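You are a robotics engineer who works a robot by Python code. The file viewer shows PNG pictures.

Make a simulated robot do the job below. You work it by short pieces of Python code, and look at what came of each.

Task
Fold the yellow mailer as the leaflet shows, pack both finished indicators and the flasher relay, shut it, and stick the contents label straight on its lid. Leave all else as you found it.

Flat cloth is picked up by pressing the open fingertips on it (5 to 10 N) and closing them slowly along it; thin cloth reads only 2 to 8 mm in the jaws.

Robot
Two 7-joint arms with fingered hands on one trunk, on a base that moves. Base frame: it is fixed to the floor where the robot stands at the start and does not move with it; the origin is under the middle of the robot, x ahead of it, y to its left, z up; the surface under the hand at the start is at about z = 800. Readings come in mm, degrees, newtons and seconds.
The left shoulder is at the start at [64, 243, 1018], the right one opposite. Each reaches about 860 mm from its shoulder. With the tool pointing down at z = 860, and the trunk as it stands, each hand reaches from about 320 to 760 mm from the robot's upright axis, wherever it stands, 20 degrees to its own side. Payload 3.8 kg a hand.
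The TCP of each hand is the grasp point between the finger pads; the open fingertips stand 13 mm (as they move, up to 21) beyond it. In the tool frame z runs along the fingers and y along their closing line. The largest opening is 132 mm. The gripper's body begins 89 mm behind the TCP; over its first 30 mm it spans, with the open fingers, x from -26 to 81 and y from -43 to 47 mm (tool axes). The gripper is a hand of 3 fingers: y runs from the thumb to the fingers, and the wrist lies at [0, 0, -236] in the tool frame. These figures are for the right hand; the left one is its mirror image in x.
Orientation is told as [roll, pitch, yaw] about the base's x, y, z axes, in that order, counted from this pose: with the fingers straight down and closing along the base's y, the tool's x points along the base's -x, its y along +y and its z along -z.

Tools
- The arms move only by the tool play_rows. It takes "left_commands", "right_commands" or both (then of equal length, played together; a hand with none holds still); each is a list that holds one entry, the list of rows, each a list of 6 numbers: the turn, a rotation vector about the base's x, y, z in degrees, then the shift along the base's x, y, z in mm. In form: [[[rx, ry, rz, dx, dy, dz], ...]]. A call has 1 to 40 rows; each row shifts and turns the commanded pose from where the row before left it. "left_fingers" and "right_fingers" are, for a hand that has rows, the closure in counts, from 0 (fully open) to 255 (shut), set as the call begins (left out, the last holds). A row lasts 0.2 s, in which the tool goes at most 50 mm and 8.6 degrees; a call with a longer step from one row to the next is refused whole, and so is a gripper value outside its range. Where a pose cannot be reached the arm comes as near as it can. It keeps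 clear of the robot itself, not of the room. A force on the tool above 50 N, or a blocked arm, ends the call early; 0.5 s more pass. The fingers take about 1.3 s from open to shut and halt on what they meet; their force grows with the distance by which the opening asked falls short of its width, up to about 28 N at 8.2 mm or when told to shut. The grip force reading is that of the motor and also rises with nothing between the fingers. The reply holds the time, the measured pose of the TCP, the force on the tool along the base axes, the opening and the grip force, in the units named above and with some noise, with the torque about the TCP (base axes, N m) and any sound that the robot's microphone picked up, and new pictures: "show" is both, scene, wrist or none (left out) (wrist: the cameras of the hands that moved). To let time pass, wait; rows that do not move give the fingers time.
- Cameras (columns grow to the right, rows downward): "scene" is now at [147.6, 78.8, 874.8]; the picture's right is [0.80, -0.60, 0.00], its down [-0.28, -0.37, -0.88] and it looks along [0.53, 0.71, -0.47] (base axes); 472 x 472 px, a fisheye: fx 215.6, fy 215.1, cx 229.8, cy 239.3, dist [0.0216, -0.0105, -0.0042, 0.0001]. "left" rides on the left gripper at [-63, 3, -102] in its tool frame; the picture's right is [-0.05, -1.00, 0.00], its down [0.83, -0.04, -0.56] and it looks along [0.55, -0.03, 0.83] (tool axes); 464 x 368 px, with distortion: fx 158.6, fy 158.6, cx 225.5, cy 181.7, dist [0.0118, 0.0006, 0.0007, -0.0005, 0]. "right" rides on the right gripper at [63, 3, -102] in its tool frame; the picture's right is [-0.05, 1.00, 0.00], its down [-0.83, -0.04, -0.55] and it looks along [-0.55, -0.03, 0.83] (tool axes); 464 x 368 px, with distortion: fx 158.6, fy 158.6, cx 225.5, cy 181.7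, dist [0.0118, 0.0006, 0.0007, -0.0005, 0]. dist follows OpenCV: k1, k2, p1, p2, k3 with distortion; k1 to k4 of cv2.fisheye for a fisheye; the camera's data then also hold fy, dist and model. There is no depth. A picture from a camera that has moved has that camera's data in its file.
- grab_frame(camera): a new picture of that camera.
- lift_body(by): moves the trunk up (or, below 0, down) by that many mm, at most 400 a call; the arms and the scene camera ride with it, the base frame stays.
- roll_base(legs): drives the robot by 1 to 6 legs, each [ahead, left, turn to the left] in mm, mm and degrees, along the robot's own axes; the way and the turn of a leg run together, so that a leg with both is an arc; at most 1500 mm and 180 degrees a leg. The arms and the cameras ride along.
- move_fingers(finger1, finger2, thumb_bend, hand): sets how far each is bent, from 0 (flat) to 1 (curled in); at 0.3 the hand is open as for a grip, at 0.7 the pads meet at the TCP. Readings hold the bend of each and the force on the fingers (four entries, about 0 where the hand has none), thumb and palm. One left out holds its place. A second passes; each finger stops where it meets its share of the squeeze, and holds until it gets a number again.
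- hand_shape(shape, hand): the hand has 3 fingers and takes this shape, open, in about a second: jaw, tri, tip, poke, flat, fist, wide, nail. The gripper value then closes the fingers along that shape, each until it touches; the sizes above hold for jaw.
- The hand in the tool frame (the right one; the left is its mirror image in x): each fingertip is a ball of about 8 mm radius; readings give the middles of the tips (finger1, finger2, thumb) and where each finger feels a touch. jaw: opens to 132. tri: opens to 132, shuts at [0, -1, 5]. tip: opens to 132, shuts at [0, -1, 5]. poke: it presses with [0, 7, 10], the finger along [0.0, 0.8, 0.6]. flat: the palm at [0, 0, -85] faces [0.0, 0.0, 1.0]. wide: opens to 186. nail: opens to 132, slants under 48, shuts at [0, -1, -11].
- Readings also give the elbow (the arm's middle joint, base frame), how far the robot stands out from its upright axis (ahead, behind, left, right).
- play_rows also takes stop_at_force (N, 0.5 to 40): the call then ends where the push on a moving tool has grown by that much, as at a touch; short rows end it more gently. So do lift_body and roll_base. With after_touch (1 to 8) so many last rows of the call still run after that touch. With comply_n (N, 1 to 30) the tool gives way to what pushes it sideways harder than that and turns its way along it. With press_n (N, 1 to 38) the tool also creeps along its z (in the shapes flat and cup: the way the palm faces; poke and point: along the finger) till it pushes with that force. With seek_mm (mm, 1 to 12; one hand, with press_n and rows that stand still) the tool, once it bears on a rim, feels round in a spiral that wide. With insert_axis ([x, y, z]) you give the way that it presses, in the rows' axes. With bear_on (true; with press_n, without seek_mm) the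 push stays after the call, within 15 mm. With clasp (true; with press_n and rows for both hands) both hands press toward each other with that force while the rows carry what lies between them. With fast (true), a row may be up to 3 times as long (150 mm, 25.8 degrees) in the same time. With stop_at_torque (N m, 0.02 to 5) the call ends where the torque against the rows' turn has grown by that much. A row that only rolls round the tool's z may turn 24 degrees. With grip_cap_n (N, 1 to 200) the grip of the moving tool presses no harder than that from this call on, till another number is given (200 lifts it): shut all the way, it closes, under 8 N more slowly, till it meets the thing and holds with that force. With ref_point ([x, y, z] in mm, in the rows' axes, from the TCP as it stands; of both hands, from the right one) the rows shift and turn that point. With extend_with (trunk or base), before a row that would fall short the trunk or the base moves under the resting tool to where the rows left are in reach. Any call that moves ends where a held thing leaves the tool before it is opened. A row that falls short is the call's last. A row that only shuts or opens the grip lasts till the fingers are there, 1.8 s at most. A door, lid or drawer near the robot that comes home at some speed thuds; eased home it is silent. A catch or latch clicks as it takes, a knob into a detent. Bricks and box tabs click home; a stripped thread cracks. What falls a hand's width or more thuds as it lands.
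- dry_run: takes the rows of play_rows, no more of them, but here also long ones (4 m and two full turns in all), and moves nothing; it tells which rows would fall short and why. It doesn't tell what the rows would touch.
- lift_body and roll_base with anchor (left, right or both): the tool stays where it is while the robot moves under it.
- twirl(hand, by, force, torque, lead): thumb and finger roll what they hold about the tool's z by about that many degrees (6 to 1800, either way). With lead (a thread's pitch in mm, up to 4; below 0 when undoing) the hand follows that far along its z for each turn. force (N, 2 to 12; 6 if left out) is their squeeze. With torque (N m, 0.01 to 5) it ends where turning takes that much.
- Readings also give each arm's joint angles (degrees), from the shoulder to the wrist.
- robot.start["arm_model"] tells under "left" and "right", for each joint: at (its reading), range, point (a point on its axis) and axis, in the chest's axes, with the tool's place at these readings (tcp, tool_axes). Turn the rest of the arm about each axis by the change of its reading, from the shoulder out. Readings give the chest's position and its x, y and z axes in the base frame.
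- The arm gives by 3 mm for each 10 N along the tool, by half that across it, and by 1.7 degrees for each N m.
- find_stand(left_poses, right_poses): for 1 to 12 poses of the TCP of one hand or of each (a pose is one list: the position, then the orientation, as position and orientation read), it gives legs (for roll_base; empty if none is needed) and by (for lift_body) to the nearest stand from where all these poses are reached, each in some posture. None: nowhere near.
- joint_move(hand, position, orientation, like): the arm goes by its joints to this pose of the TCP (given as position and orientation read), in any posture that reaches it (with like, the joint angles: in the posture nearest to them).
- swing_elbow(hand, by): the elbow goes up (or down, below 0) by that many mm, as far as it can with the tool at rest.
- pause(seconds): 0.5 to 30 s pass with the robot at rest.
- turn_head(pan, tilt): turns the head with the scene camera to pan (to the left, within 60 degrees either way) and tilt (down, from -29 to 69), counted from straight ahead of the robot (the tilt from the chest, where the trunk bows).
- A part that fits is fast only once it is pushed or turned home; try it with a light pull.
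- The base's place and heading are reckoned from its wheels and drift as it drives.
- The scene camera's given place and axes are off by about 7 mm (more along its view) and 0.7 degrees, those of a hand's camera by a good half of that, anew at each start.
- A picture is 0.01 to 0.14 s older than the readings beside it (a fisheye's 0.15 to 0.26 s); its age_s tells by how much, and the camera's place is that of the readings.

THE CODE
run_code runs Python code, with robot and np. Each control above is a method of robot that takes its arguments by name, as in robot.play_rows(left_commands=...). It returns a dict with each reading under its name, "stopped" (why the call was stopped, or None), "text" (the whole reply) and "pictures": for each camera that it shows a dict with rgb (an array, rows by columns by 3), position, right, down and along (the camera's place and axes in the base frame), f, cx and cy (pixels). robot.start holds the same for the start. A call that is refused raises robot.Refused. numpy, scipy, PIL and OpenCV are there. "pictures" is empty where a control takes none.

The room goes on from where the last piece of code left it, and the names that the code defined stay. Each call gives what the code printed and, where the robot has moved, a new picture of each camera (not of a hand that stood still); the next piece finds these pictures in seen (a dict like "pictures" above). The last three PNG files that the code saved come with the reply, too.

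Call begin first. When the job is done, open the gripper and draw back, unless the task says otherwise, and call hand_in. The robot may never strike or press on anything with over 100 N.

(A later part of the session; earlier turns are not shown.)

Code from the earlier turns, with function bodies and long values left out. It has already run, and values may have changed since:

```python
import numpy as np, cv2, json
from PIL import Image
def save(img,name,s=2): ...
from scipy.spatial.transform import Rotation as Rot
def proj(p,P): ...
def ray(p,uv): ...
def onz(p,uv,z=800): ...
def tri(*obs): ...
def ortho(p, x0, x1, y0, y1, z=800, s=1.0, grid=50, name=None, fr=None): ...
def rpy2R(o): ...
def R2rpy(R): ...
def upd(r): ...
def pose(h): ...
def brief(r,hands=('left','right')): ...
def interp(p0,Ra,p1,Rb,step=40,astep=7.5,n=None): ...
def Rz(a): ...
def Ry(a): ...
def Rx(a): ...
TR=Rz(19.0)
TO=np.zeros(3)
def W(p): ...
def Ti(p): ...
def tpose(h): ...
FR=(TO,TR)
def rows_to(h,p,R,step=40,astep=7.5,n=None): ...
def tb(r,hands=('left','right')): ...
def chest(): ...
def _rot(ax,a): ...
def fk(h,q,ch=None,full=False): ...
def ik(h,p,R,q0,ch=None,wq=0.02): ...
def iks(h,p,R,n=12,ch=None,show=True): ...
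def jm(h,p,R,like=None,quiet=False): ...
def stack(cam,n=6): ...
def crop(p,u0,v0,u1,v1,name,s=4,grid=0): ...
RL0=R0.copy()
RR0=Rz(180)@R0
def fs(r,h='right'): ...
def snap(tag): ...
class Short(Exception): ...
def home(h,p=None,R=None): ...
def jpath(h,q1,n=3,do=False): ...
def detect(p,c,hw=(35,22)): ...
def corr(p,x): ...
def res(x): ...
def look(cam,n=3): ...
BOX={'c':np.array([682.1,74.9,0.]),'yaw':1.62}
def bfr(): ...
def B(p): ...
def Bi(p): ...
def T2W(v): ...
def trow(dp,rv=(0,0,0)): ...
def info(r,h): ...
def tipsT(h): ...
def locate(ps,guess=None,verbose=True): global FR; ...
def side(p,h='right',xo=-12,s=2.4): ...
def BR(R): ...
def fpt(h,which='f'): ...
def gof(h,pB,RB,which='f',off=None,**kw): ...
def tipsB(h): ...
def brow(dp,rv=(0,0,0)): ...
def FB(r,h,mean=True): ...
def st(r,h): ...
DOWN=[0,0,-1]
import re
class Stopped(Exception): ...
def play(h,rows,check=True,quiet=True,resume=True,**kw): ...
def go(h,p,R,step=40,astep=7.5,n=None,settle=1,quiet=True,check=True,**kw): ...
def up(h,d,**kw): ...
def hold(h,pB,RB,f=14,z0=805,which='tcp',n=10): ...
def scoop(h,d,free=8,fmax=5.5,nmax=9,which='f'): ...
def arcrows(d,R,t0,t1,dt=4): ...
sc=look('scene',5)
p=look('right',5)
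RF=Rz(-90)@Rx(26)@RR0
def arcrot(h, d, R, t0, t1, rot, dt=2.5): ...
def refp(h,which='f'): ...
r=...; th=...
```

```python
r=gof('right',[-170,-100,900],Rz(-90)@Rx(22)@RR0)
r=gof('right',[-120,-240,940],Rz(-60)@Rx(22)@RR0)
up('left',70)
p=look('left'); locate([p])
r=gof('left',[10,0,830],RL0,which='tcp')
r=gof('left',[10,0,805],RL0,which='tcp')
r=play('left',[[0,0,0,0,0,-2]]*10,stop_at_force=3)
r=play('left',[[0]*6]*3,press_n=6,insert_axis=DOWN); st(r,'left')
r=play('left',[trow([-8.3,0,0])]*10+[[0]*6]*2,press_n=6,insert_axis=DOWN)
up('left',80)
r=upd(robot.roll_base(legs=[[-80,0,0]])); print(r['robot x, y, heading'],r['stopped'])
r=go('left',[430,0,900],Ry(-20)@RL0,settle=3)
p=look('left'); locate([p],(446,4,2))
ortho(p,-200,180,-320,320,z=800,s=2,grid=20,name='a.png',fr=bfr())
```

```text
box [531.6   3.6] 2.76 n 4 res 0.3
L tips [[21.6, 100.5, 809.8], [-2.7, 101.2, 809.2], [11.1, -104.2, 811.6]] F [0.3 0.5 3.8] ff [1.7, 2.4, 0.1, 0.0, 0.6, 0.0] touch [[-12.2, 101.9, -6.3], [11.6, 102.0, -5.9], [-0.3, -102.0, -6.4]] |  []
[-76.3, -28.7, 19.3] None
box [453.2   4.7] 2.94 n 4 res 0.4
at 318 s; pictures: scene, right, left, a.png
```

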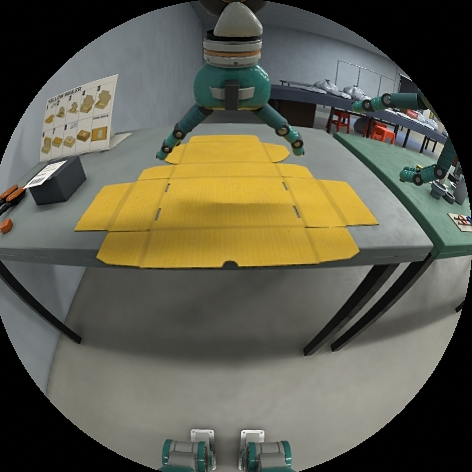

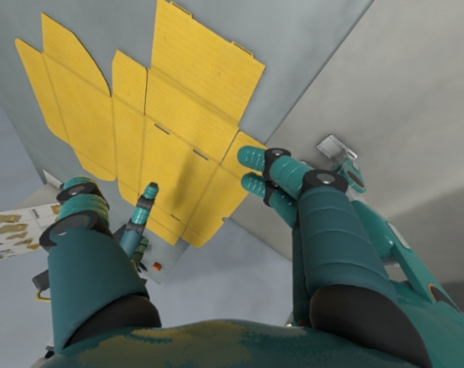

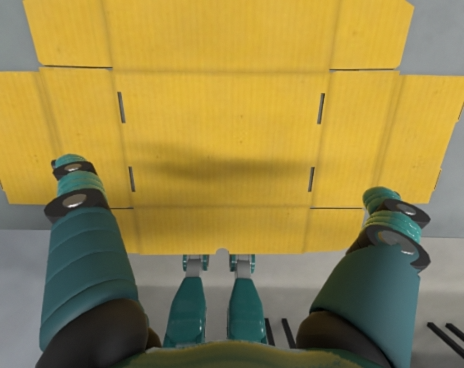

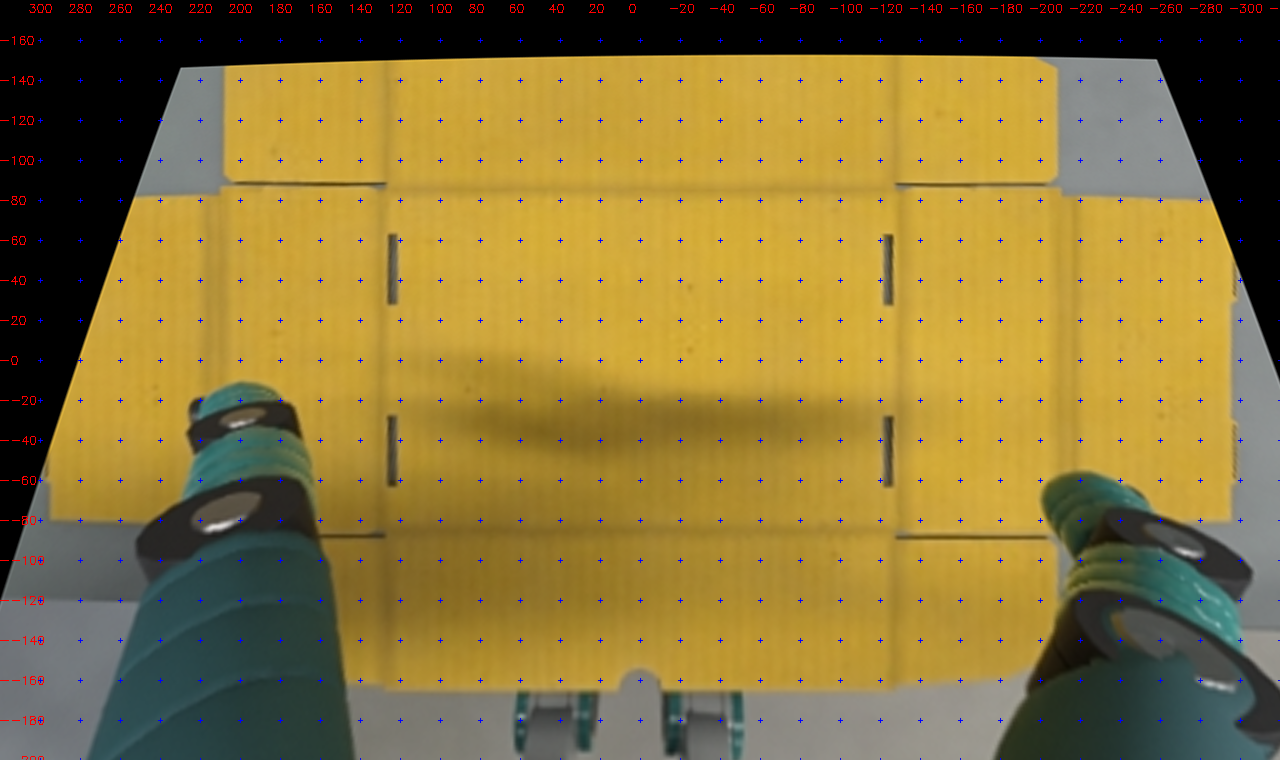

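```python
def path(h,pts,RB=None,which='f',step=6,settle=2,**kw):
    # pts in box frame for the finger point, orientation fixed (or list of R)
    p0,Ra=pose(h); o=fpt(h,which); rows=[]; cur=p0+Ra@o; Rc=Ra
    for i,pt in enumerate(pts):
        Rn=Rc if RB is None else TR@BR(RB[i] if isinstance(RB,list) else RB)
        tgt=W(B(pt)); rv=Rot.from_matrix(Rn@Rc.T).as_rotvec(degrees=True)
        n=max(1,int(np.ceil(max(np.linalg.norm(tgt-cur)/step,np.linalg.norm(rv)/5))))
        for k in range(1,n+1):
            Rk=Rot.from_rotvec(rv*k/n,degrees=True).as_matrix()@Rc
            pk=cur+(tgt-cur)*k/n-Rk@o
            rows.append(list(rv/n)+list(pk-p0)); p0=pk
        cur=tgt; Rc=Rn
    rows+=[[0]*6]*settle
    for i in range(0,len(rows),40):
        r=play(h,rows[i:i+40],**kw)
        if r['stopped'] and 'as much as' in r['stopped']: break
    return r
def fw(th,rho=64,Y=-78,off=9.5):
    t=np.radians(th); return [-84.5-rho*np.cos(t)-off*np.sin(t),Y,801.5+rho*np.sin(t)-off*np.cos(t)]
r=gof('left',[45,0,850],RL0,which='tcp')
hold('left',[45,0],RL0,f=16)
RF=Rz(-90)@Rx(22)@RR0
r=gof('right',[-184,-78,850],RF); st(r,'right')
r=path('right',[[-184,-78,787]],RF,step=15,stop_at_force=6); st(r,'right')
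r=path('right',[[-150,-78,787]],RF,step=8,stop_at_force=6); st(r,'right')
for a,b in ((0,15),(15,30),(30,50),(50,70)):
    r=path('right',[fw(t) for t in np.linspace(a,b,5)],RF,step=8,settle=3); print(b,end=' '); st(r,'right')
```

```text
L tips [[56.5, 105.0, 808.9], [33.3, 104.5, 807.9], [45.6, -101.9, 809.5]] F [-1.3  1.1 12.9] ff [2.2, 6.9, 0.0, 0.1, 6.4, 0.1] touch [[-10.7, 104.4, -7.2], [12.6, 103.7, -8.1], [0.0, -101.4, -8.8]] |  []
R tips [[-183.0, -89.2, 849.5], [-185.4, -64.9, 848.1], [-81.6, -76.6, 908.8]] F [-0.1 -0.6 -0.6] ff [0.1, 0.0, 0.0, 0.1, 0.1, 0.0] touch None |  []
R tips [[-180.9, -90.4, 788.8], [-183.3, -66.1, 787.4], [-79.5, -77.7, 848.1]] F [-0.1  0.2  0.1] ff [0.0, 0.1, 0.0, 0.0, 0.0, 0.0] touch None |  []
R tips [[-151.4, -90.9, 788.7], [-152.9, -67.1, 787.6], [-49.2, -78.8, 848.3]] F [-0.6 -0.3 -0.3] ff [0.7, 0.1, 0.0, 0.0, 0.0, 0.0] touch [[12.2, 22.2, -10.9], None, None] |  []
15 R tips [[-147.0, -90.8, 806.9], [-148.1, -67.1, 806.7], [-44.0, -78.9, 866.9]] F [-0.5 -0.2 -3.3] ff [2.3, 0.6, 0.0, 0.0, 0.1, 0.0] touch [[11.8, 25.3, -10.2], [-11.7, 25.0, -11.2], None] |  []
30 R tips [[-145.6, -90.3, 826.7], [-146.4, -65.2, 825.5], [-42.2, -76.1, 888.0]] F [-1.1 -0.7 -3.6] ff [2.7, 0.8, 0.1, 0.0, 0.1, 0.0] touch [[11.8, 20.7, -7.0], [-10.9, 21.1, -6.5], None] |  []
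50 R tips [[-138.4, -90.1, 842.8], [-139.4, -65.9, 842.8], [-31.9, -76.7, 905.3]] F [-5.2 -1.2 -3.2] ff [3.1, 2.1, 0.1, 0.0, 0.0, 0.0] touch [[11.7, 17.8, 1.5], [-12.5, 17.5, 0.1], None] |  []
70 R tips [[-115.1, -89.4, 858.3], [-114.4, -65.4, 858.3], [-7.8, -77.5, 922.2]] F [-4.5 -1.5 -3. ] ff [3.2, 1.9, 0.0, 0.0, 0.0, 0.1] touch [[10.8, 16.4, 5.5], [-12.3, 15.3, 4.9], None] |  []
at 341 s; pictures: scene, right, left
```

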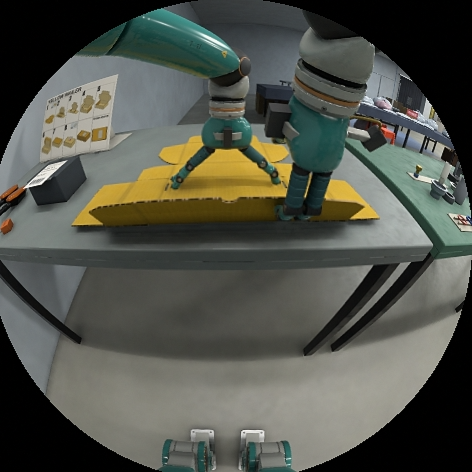

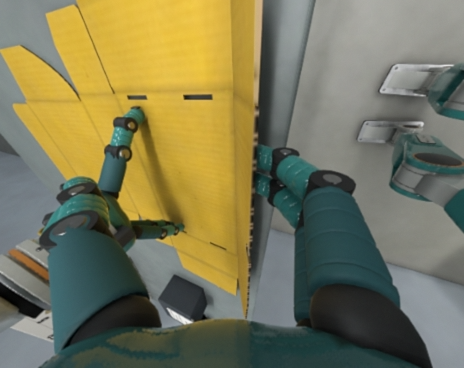

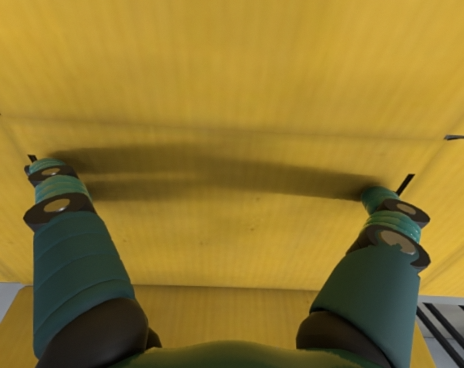

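```python
ANG=dict(fw=0,bw=0,lid=0,tuck=0,efl=0,efr=0,ebl=0,ebr=0,sl=0,sr=0,s1l=0,s1r=0,s2l=0,s2r=0,fl=0,fr=0)
ZM=801.5
def hinge(pt,ax,a):
    R=Rot.from_rotvec(np.array(ax,float)*a,degrees=True).as_matrix(); pt=np.array([pt[0],pt[1],ZM]); M=np.eye(4); M[:3,:3]=R; M[:3,3]=pt-R@pt; return M
def frames(A=None):
    a=dict(ANG); a.update(A or {}); F={'base':np.eye(4)}
    F['fw']=hinge((-84.5,0),(0,1,0),a['fw']); F['bw']=hinge((84.5,0),(0,-1,0),a['bw'])
    F['lid']=F['bw']@hinge((162.5,0),(0,-1,0),a['lid']); F['tuck']=F['lid']@hinge((328,0),(0,-1,0),a['tuck'])
    for s,k in ((1,'l'),(-1,'r')):
        F['ef'+k]=F['fw']@hinge((0,125*s),(s,0,0),a['ef'+k]); F['eb'+k]=F['bw']@hinge((0,125*s),(s,0,0),a['eb'+k])
        F['s'+k]=hinge((0,128.5*s),(s,0,0),a['s'+k]); F['s1'+k]=F['s'+k]@hinge((0,207*s),(s,0,0),a['s1'+k]); F['s2'+k]=F['s1'+k]@hinge((0,213.5*s),(s,0,0),a['s2'+k])
        F['f'+k]=F['lid']@hinge((0,117*s),(s,0,0),a['f'+k])
    return F
POLY={'base':[(-84.5,-128.5),(84.5,-128.5),(84.5,128.5),(-84.5,128.5)],'fw':[(-84.5,-125),(-162,-125),(-162,125),(-84.5,125)],'bw':[(84.5,-125),(162.5,-125),(162.5,125),(84.5,125)],
 'lid':[(162.5,-117),(328,-117),(328,117),(162.5,117)],'tuck':[(328,-113),(402,-113),(402,113),(328,113)]}
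for s,k in ((1,'l'),(-1,'r')):
    POLY['ef'+k]=[(-87,125*s),(-87,205*s),(-144,205*s),(-156,181*s),(-159.5,125*s)]
    POLY['eb'+k]=[(87,125*s),(87,205*s),(144,205*s),(156,181*s),(159.5,125*s)]
    POLY['s'+k]=[(-85,128.5*s),(-85,207*s),(85,207*s),(85,128.5*s)]
    POLY['s1'+k]=[(-81,207*s),(-81,213.5*s),(81,213.5*s),(81,207*s)]
    POLY['s2'+k]=[(-81,213.5*s),(-78.5,290*s),(78.5,290*s),(81,213.5*s)]
    POLY['f'+k]=[(164,117*s),(168,133*s),(181,151*s),(205,171*s),(235,187*s),(305,187*s),(324,117*s)]
def onp(name,X,Y,n=0,A=None):
    return (frames(A)[name]@np.array([X,Y,ZM+n,1]))[:3]
def BW(P): return (np.asarray(P,float)@Rz(BOX['yaw']).T+BOX['c'])@TR.T+TO
def overlay(p,name,A=None,s=3,only=None,box=None,col=(255,0,0)):
    im=cv2.resize(p['rgb'],None,fx=s,fy=s,interpolation=cv2.INTER_CUBIC)
    As=A if isinstance(A,list) else [A]
    for a,c in zip(As,[col,(0,0,255),(0,160,0),(255,0,255)]):
        F=frames(a)
        for k,pl in POLY.items():
            if only and k not in only: continue
            P=np.array([F[k]@np.array([x,y,ZM,1]) for x,y in pl+pl[:1]])[:,:3]
            for i in range(len(P)-1):
                uv=(proj(p,BW(np.linspace(P[i],P[i+1],12)))+0.5)*s-0.5
                if np.abs(uv).max()<5000: cv2.polylines(im,[np.round(uv*16).astype(np.int32)],False,c,1,cv2.LINE_AA,4)
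    if box: im=im[box[1]*s:box[3]*s,box[0]*s:box[2]*s]
    Image.fromarray(im).save(name)
def fitang(p,key,panel,XY,uv,A=None):
    ts=np.arange(-40,200,0.25); a=dict(A or {}); e=[]
    for t in ts:
        a[key]=t; e.append(np.linalg.norm(proj(p,BW(onp(panel,XY[0],XY[1],0,a)))-np.array(uv)))
    i=int(np.argmin(e)); return ts[i],round(e[i],1)
for a,b in ((70,85),(85,100)):
    r=path('right',[fw(t) for t in np.linspace(a,b,4)],RF,step=8,settle=3); print(b,end=' '); st(r,'right')
overlay(look('right'),'a.png',[{'fw':100},{'fw':90}],only=['fw','efl','efr','base'])
r=path('right',[fw(t) for t in np.linspace(100,50,8)]+[[-160,-78,870]],RF,step=8,settle=3); st(r,'right')
p=look('right'); overlay(p,'b.png',[{'fw':80},{'fw':70},{'fw':60}],only=['fw','efl','efr','base'])
```

```text
85 R tips [[-100.9, -90.7, 864.1], [-100.2, -66.7, 863.8], [7.0, -77.9, 926.9]] F [-4.7 -0.8 -3.1] ff [2.8, 1.8, 0.1, 0.0, 0.0, 0.0] touch [[11.7, 16.4, 7.4], [-11.9, 15.4, 6.8], None] |  []
100 R tips [[-81.4, -88.6, 865.9], [-82.4, -64.6, 865.7], [24.4, -76.3, 929.3]] F [-4.4  0.1 -2.2] ff [2.3, 1.3, 0.0, 0.0, 0.0, 0.1] touch [[10.4, 16.0, 9.2], [-12.3, 15.3, 8.8], None] |  []
  (thing left tool in row 9 of 23 )
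  (thing left tool in row 3 of 14 )
  (thing left tool in row 3 of 11 )
R tips [[-133.7, -88.7, 888.4], [-135.9, -64.8, 888.1], [-31.9, -76.9, 949.0]] F [-0.1 -0.2 -0.1] ff [0.0, 0.0, 0.0, 0.0, 0.0, 0.0] touch None |  []
at 351 s; pictures: scene, right, a.png, b.png
```

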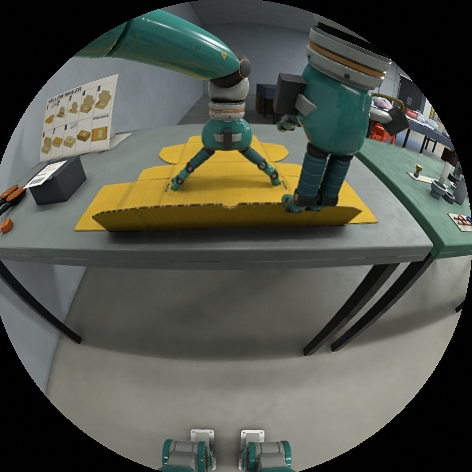

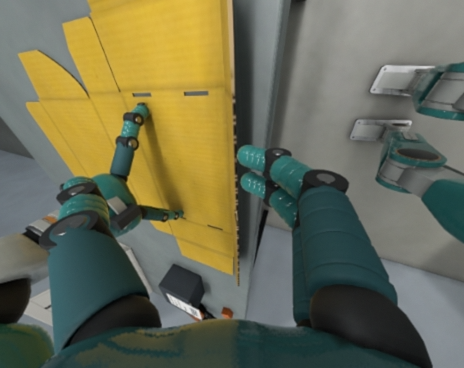

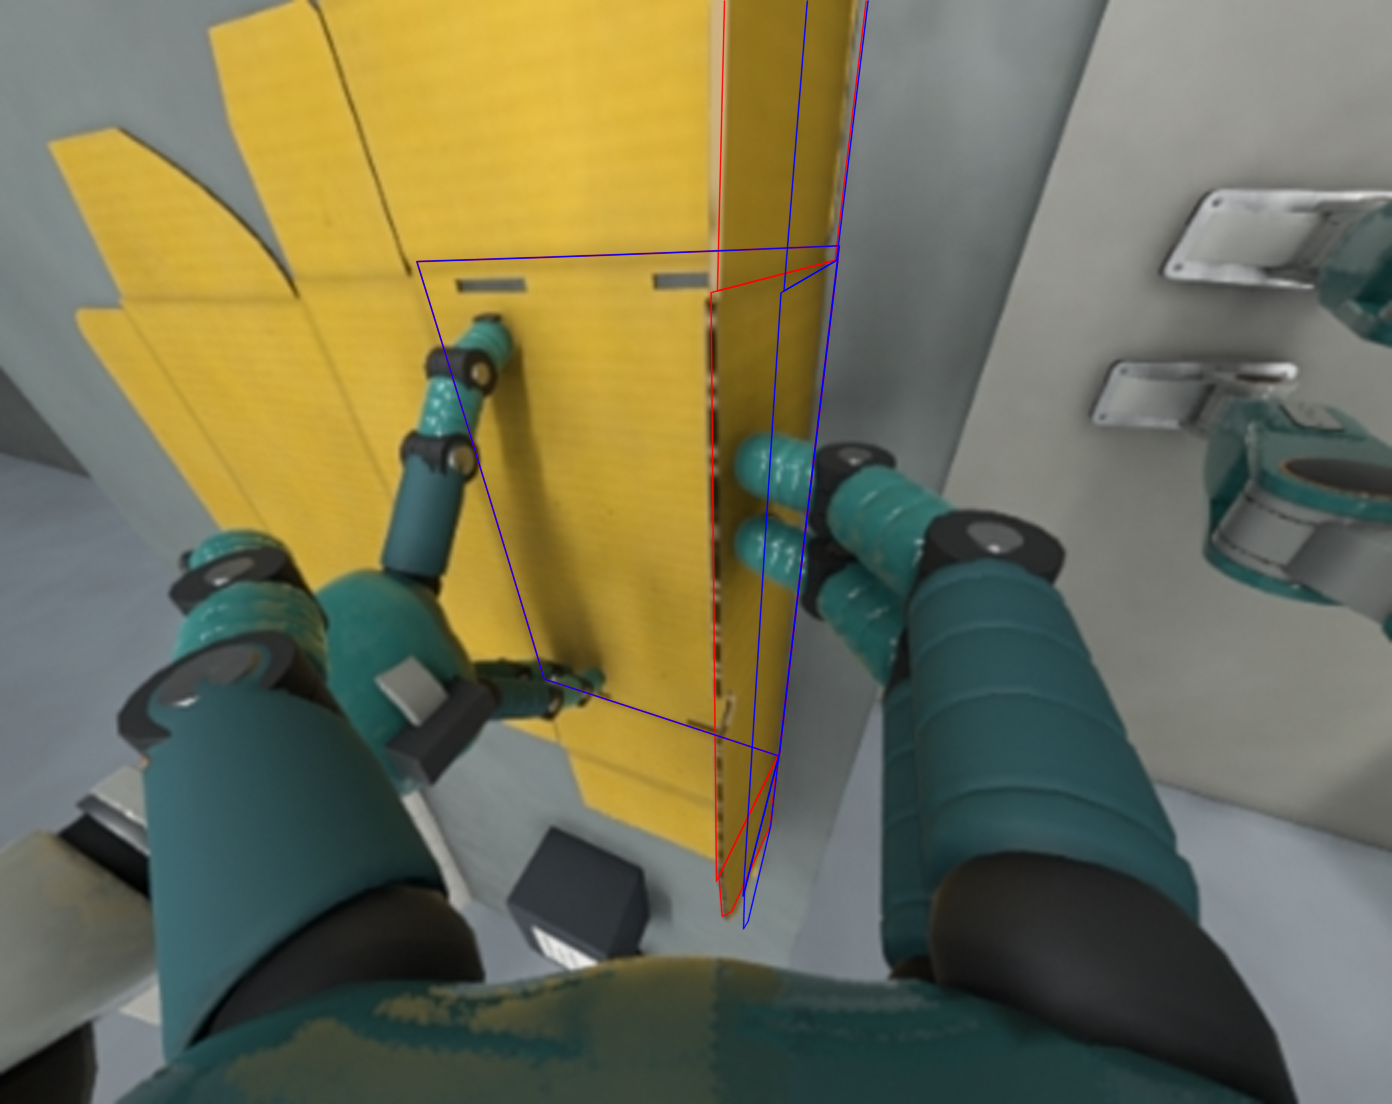

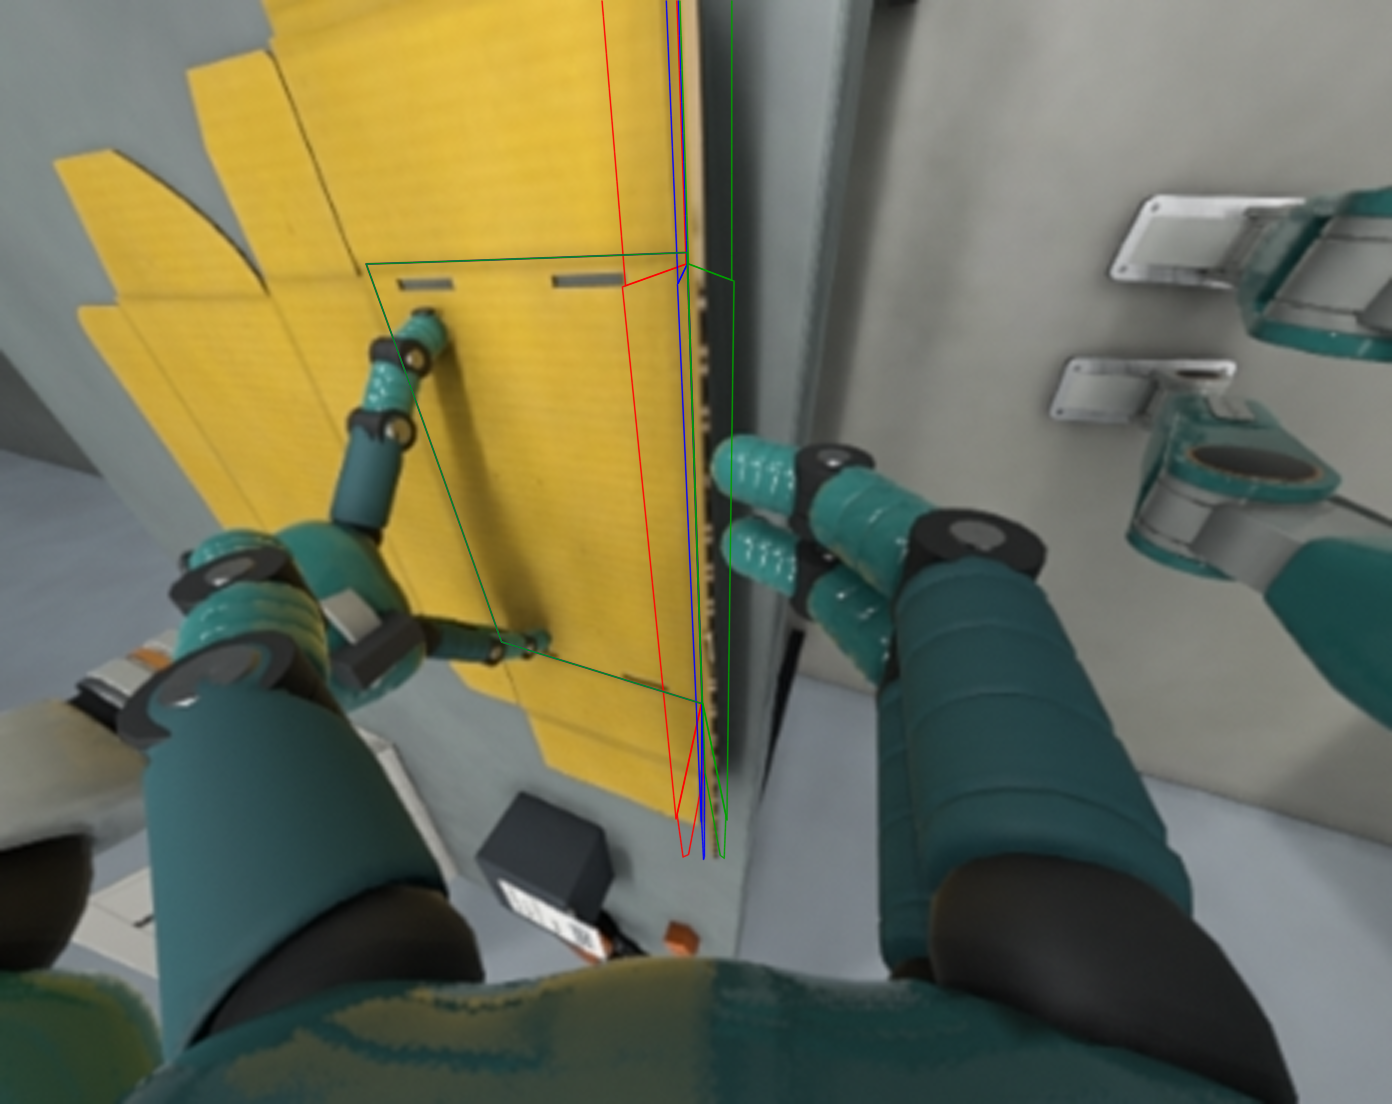

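```python
def play(h,rows,check=True,quiet=True,resume=True,depth=0,**kw):
    rows=[[float(a) for a in x] for x in rows]
    if check:
        d=robot.dry_run(**{h+'_commands':[rows]})
        if 'fall short' in d['text']: raise Short(d['text'])
    p0,Ra=pose(h)
    r=upd(robot.play_rows(**{h+'_commands':[rows]},**kw))
    s=r['stopped']
    if not quiet or 'out of reach' in r['text']: tb(r,(h,))
    for l in r['text'].split('\n'):
        if re.search('sound|heard|click|thud|microph',l): print('SOUND:',l)
    if s and 'held thing left' in s:
        k=int(re.search(r'row (\d+)',s).group(1)); print('  (thing left tool in row',k,'of',len(rows),')')
        if resume and depth<5 and 'ref_point' not in kw and 'press_n' not in kw:
            P=[p0];RR=[Ra]
            for x in rows: P.append(P[-1]+x[3:]); RR.append(Rot.from_rotvec(x[:3],degrees=True).as_matrix()@RR[-1])
            p1,R1=pose(h); new=interp(p1,R1,P[k],RR[k],step=15,astep=6)+rows[k:]
            kw={a:b for a,b in kw.items() if not a.endswith('_fingers')}
            if len(new)>40: play(h,new[:10],False,quiet,resume,depth+1,**kw); new=new[10:]
            return play(h,new+([[0]*6] if len(new)<40 else []),False,quiet,resume,depth+1,**kw)
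    elif s and not ('as much as was asked' in s):
        tb(r,(h,)); raise Stopped(s)
    return r
r=path('right',[[-160,-78,880],[-150,-78,855],fw(62)],RF,step=10); st(r,'right')
for a,b in ((62,100),(100,115),(115,128)):
    r=path('right',[fw(t,rho=62) for t in np.linspace(a,b,5)],RF,step=8,settle=3); print(b,end=' '); st(r,'right')
overlay(look('right'),'a.png',[{'fw':128},{'fw':118}],only=['fw','efl','efr','base'],s=2)
r=path('right',[fw(t,rho=62) for t in np.linspace(128,70,8)]+[[-135,-78,870]],RF,step=8,settle=3); st(r,'right')
p=look('right'); overlay(p,'b.png',[{'fw':90},{'fw':80},{'fw':100}],only=['fw','efl','efr','base'],s=2)
```

```text
R tips [[-121.8, -92.1, 855.7], [-124.0, -68.2, 855.4], [-20.0, -80.3, 916.3]] F [-0.1  0.1 -0.2] ff [0.0, 0.0, 0.0, 0.1, 0.0, 0.0] touch None |  []
100 R tips [[-83.8, -88.3, 860.4], [-84.3, -64.6, 859.5], [21.0, -76.2, 922.3]] F [-3.2  0.1 -0.9] ff [2.2, 1.1, 0.0, 0.1, 0.1, 0.0] touch [[10.8, 11.9, 9.4], [-12.7, 13.9, 8.4], None] |  []
115 R tips [[-68.3, -91.3, 862.1], [-67.9, -67.4, 861.6], [37.5, -79.7, 923.8]] F [-3.8  0.1 -0.8] ff [2.3, 1.0, 0.0, 0.1, 0.0, 0.0] touch [[10.4, 15.5, 12.4], [-11.3, 15.3, 9.9], None] |  []
128 R tips [[-54.6, -89.8, 857.0], [-54.2, -65.9, 856.3], [50.8, -77.5, 919.4]] F [-4.3 -0.6  0.8] ff [3.0, 1.4, 0.0, 0.1, 0.0, 0.0] touch [[9.2, 18.8, 14.6], [-14.5, 19.4, 15.7], None] |  []
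  (thing left tool in row 8 of 22 )
R tips [[-131.3, -90.0, 873.0], [-133.9, -67.0, 872.4], [-29.3, -79.3, 933.6]] F [ 0.  -0.1 -0. ] ff [0.1, 0.0, 0.1, 0.1, 0.1, 0.1] touch None |  []
at 367 s; pictures: scene, right, a.png, b.png
```

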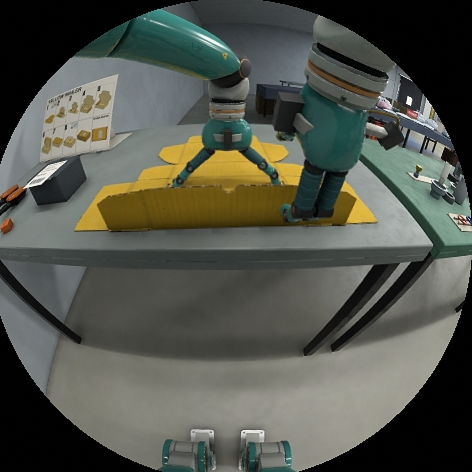

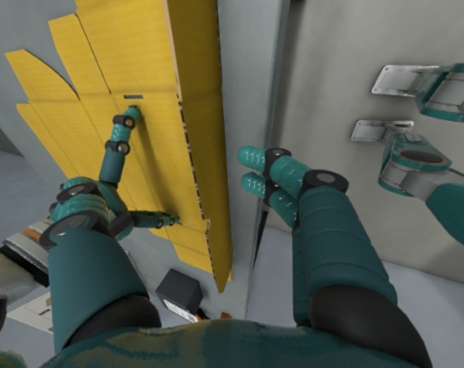

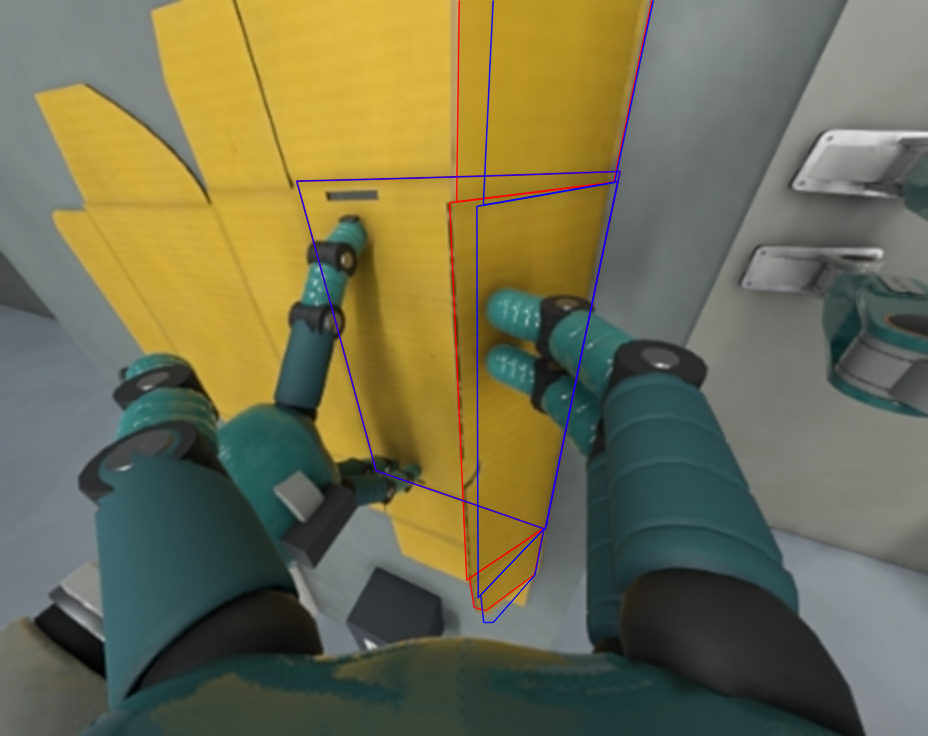

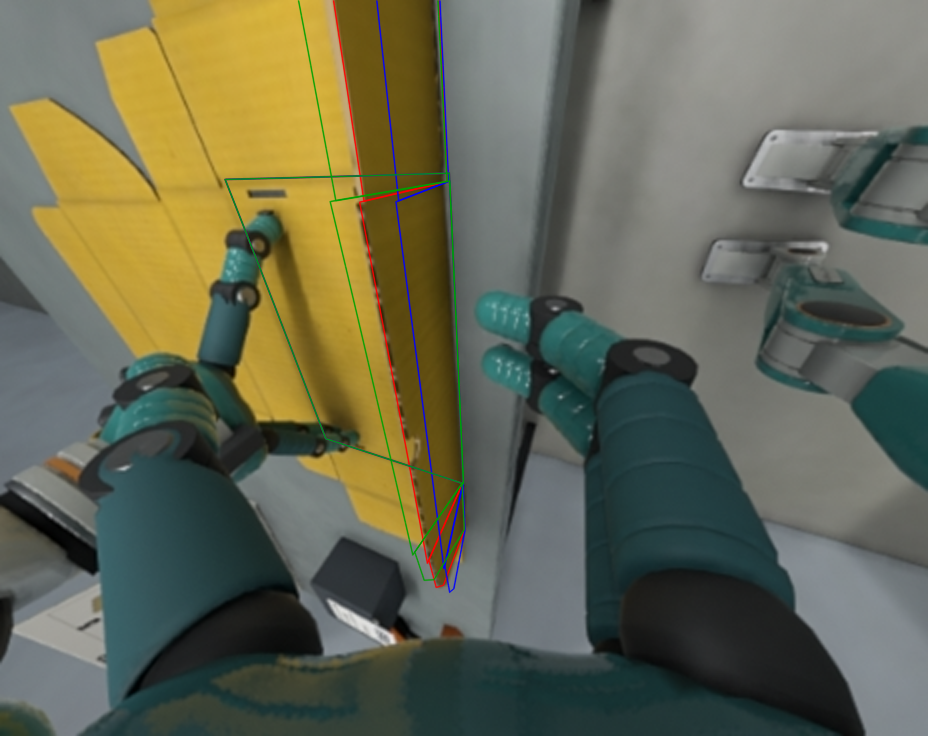

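```python
ANG['fw']=90
r=gof('right',[-140,-100,930],RF)
r=go('right',[330,-300,1000],Rz(-70)@Rx(22)@RR0)
up('left',15)
r=gof('left',[5,0,812],RL0,which='tcp')
r=play('left',[[0,0,0,0,0,-2]]*12,stop_at_force=3)
r=play('left',[[0]*6]*3,press_n=7,insert_axis=DOWN); st(r,'left')
print(robot.dry_run(left_commands=[[trow([22/24,85/24,0],[0,0,-93/24])]*24])['text'])
r=play('left',[trow([1,0,0],[0,0,-3.75])]*12+[[0]*6],press_n=7,insert_axis=DOWN); st(r,'left')
ortho(look('scene'),100,1000,-500,700,z=802,s=0.9,grid=100,name='b.png',fr=FR)
```

```text
L tips [[16.2, 106.3, 813.1], [-7.3, 104.2, 810.0], [5.2, -101.9, 811.9]] F [-0.  -0.7  2.9] ff [0.1, 2.2, 0.0, 0.0, 1.1, 0.0] touch [None, [11.3, 103.2, -7.1], [-0.5, -102.6, -7.2]] |  []
every row is in reach
left fingertips at the last pose, as now bent (base frame): [[528.0, 264.0, 811.0], [517.0, 286.0, 808.0], [327.0, 208.0, 810.0]]
L tips [[98.3, 66.0, 808.8], [80.2, 81.7, 808.5], [-54.2, -74.0, 809.4]] F [-0.3  0.3  7.8] ff [1.1, 4.3, 0.0, 0.1, 2.5, 0.0] touch [[-12.4, 103.6, -6.8], [11.6, 101.3, -6.9], [0.2, -101.5, -7.7]] |  []
at 379 s; pictures: scene, right, left, b.png
```

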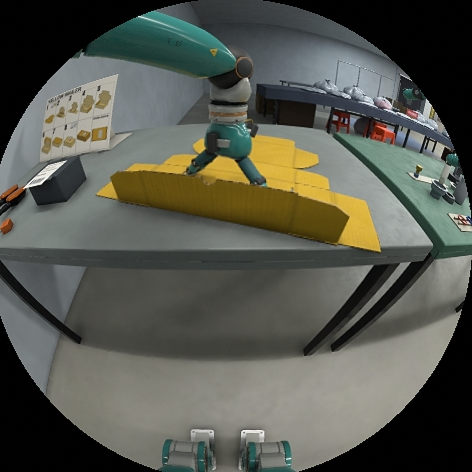

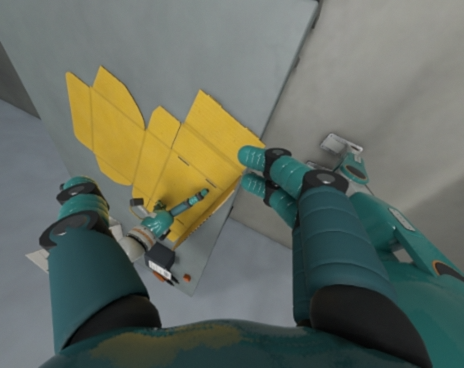

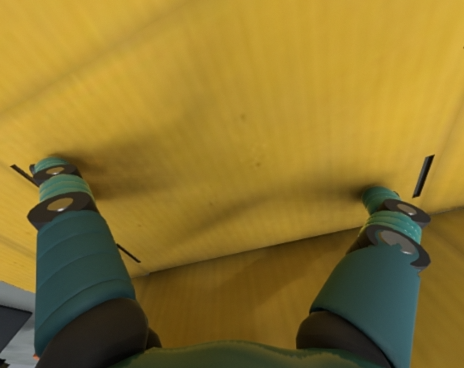

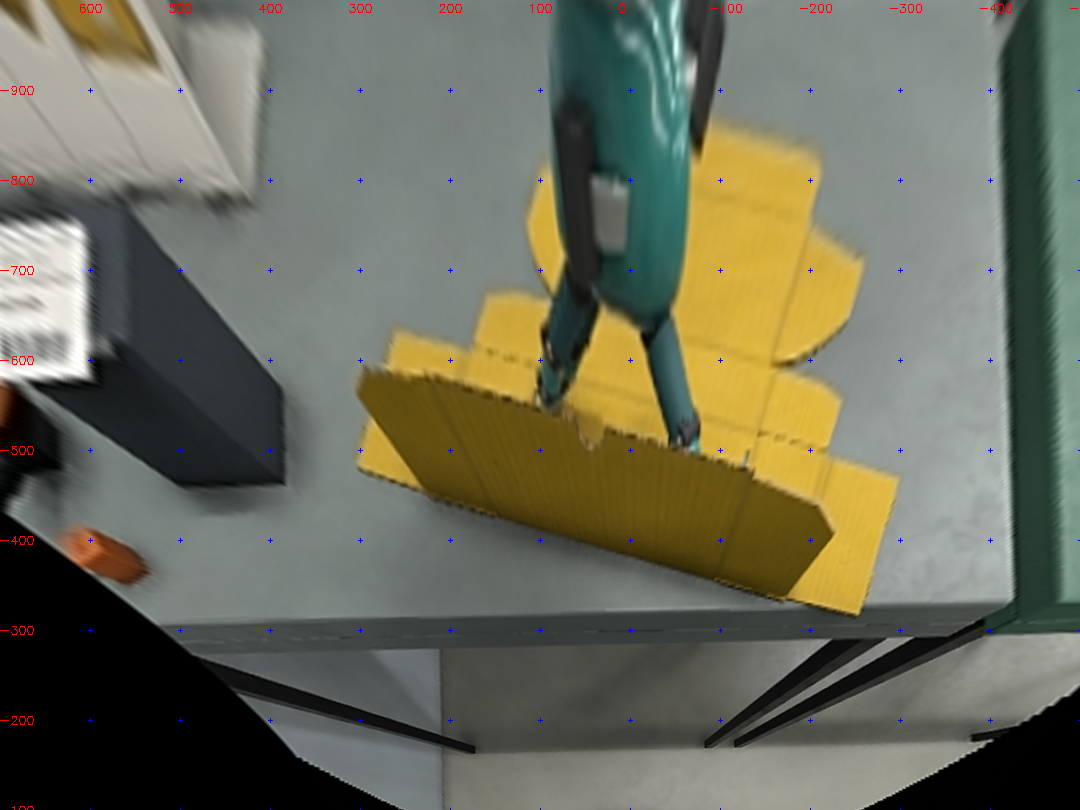

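```python
up('left',120)
r=upd(robot.hand_shape(hand='left',shape='jaw'))
r=go('left',[440,10,950],Rz(-17)@Ry(-20)@RL0,settle=3)
p=look('left'); locate([p],(465,3,-16)); locate([p])
overlay(p,'a.png',s=2)
```

```text
box [474.2   3.4] -16.38 n 4 res 0.6
box [474.1   3.4] -16.4 n 4 res 0.6
at 384 s; pictures: scene, left, a.png
```

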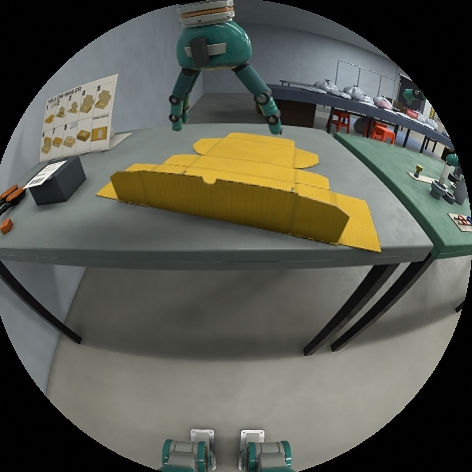

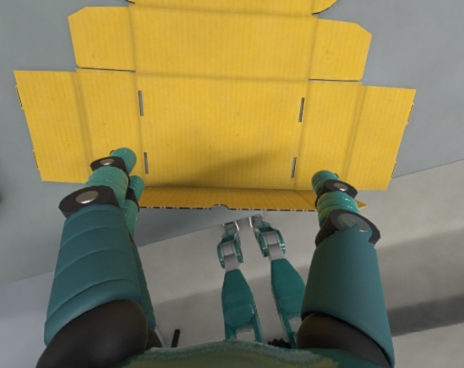

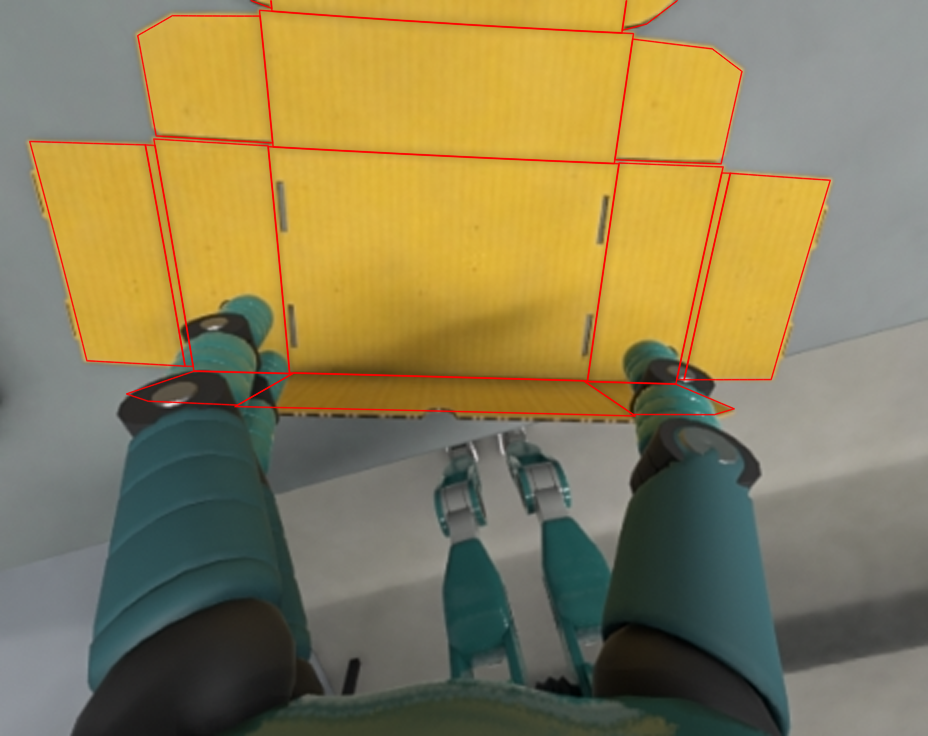

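```python
ANG['fw']=87
RP=Rz(90)@RL0
r=gof('left',[-87,40,920],RP,which='tcp',left_fingers=190,settle=3); tb(r,('left',))
r=gof('left',[-87,40,862],RP,which='tcp',step=15,stop_at_force=6); st(r,'left')
r=play('left',[[0]*6]*3,left_fingers=255,grip_cap_n=15); fs(r,'left'); st(r,'left')
def movebox(h,c,yaw,n=None,dz=0,**kw):
    p,R=tpose(h); pb=Bi(p); Rb=Rz(-BOX['yaw'])@R
    c0=BOX['c'].copy(); y0=BOX['yaw']; c=np.array([c[0],c[1],0.])
    if n is None: n=int(np.ceil(max(np.linalg.norm(c-c0)/15,abs(yaw-y0)/4,1)))
    rows=[];last=p
    for k in range(1,n+1):
        ck=c0+(c-c0)*k/n; yk=y0+(yaw-y0)*k/n; pk=Rz(yk)@pb+ck+[0,0,dz*k/n]
        rows.append(trow(pk-last,[0,0,(yaw-y0)/n])); last=pk
    r=play(h,rows+[[0]*6]*2,**kw); BOX['c']=c; BOX['yaw']=yaw; st(r,h); return r
r=movebox('left',(490,45),-55)
r=movebox('left',(474,90),-89)
overlay(look('scene'),'a.png',s=2)
```

```text
t 386.9 stopped: None
  left [401.4  66.5 921.3] [ 0.4  0.1 73.6] F [ 0.2 -0.1 -0.8] w 33.3 g 0.0 J [104, 41, -96, 89, -78, 71, 49]
  > left joints allow a turn about the tool's z of: [220.0, -150.0]
L tips [[-113.3, 53.2, 856.1], [-113.7, 29.4, 854.9], [-63.3, 41.8, 856.2]] F [-0.2  0.5 -0.6] ff [0.0, 0.0, 0.0, 0.0, 0.1, 0.0] touch None |  []
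jaw [[-12.7, 6.5, 4.6], [11.9, 6.6, 5.6], [0.2, -8.5, 4.0]] [0.7, 0.7, 0.71] [6.5, 7.8, 0.1, 0.0, 14.0, 0.0] 0.0 14.9 None
L tips [[-95.0, 53.2, 856.6], [-95.2, 28.6, 855.6], [-80.0, 40.2, 857.2]] F [0.  0.1 0. ] ff [6.5, 7.8, 0.1, 0.0, 14.0, 0.0] touch [[-12.1, 1.0, 4.4], [11.7, 1.3, 5.0], [-1.0, -2.0, 3.5]] |  []
L tips [[-95.2, 53.7, 855.8], [-92.3, 29.9, 857.1], [-78.5, 41.4, 858.3]] F [-0.4  0.4 -0.2] ff [8.6, 6.0, 0.0, 0.0, 14.7, 0.1] touch [[-12.1, 3.5, 4.9], [11.2, -1.1, 4.9], [1.2, -1.9, 3.3]] |  []
L tips [[-95.4, 54.5, 857.2], [-91.9, 30.0, 857.0], [-78.1, 41.6, 858.2]] F [ 0.1  0.4 -0.6] ff [8.8, 5.8, 0.1, 0.1, 14.7, 0.0] touch [[-12.3, 3.4, 4.9], [10.7, 0.4, 5.3], [1.3, -2.5, 4.2]] |  []
at 397 s; pictures: scene, left, a.png
```

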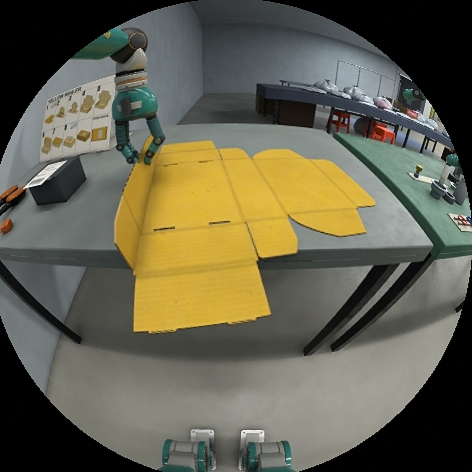

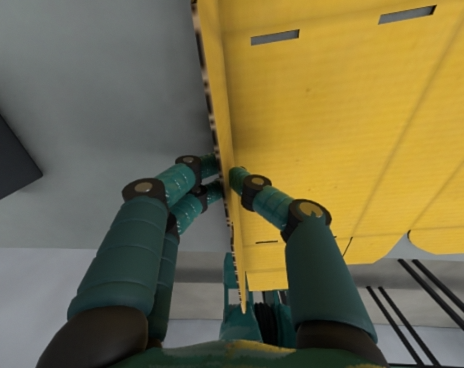

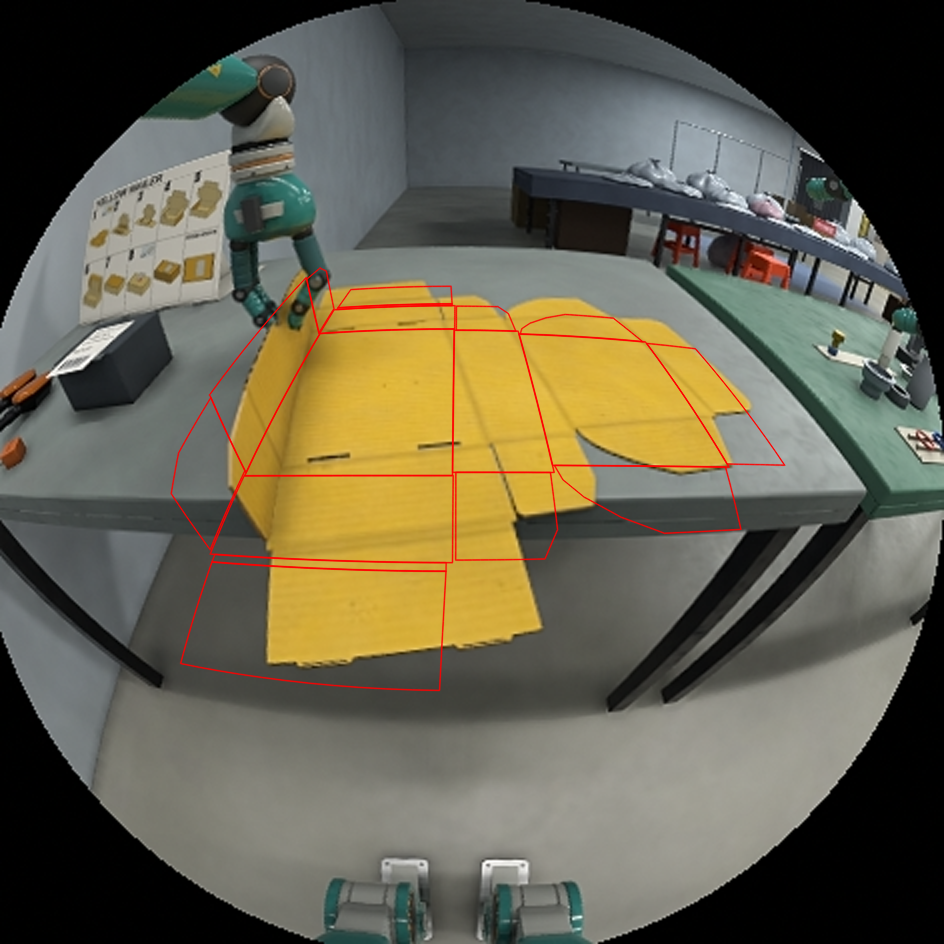

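```python
def boxfrom(p,obs):
    # obs: list of ((X,Y,z),(u,v))
    A=np.array([o[0][:2] for o in obs],float); Bp=np.array([Ti(onz(p,o[1],o[0][2]))[:2] for o in obs])
    a=A-A.mean(0); b=Bp-Bp.mean(0); th=np.arctan2((a[:,0]*b[:,1]-a[:,1]*b[:,0]).sum(),(a*b).sum()); R2=Rz(np.degrees(th))[:2,:2]
    c=Bp.mean(0)-R2@A.mean(0); BOX['c']=np.r_[c,0]; BOX['yaw']=np.degrees(th); print('box',np.round(c,1),round(BOX['yaw'],1),'res',np.round(np.abs(A@R2.T+c-Bp).max(),1))
p=look('left')
boxfrom(p,[((-44.75,122.35,802.5),(275,38)),((44.75,122.35,802.5),(408,15)),((-44.75,-122.35,802.5),(267,242))])
locate([p,look('scene')])
r=movebox('left',(470,90),-90)
p=look('left'); sc=look('scene'); locate([p,sc]); overlay(sc,'a.png',s=2)
```

```text
box [490.2  78.6] -78.7 res 2.1
box [491.5  81. ] -79.2 n 4 res 2.8
L tips [[-96.9, 53.4, 855.5], [-97.6, 28.7, 855.4], [-82.1, 37.8, 856.5]] F [-0.1 -0.   0. ] ff [8.6, 5.8, 0.0, 0.0, 14.6, 0.1] touch [[-10.9, 3.9, 5.6], [11.6, -0.4, 4.7], [1.1, -1.3, 4.0]] |  []
box [470.9  91.9] -88.13 n 3 res 2.6
at 398 s; pictures: scene, left, a.png
```

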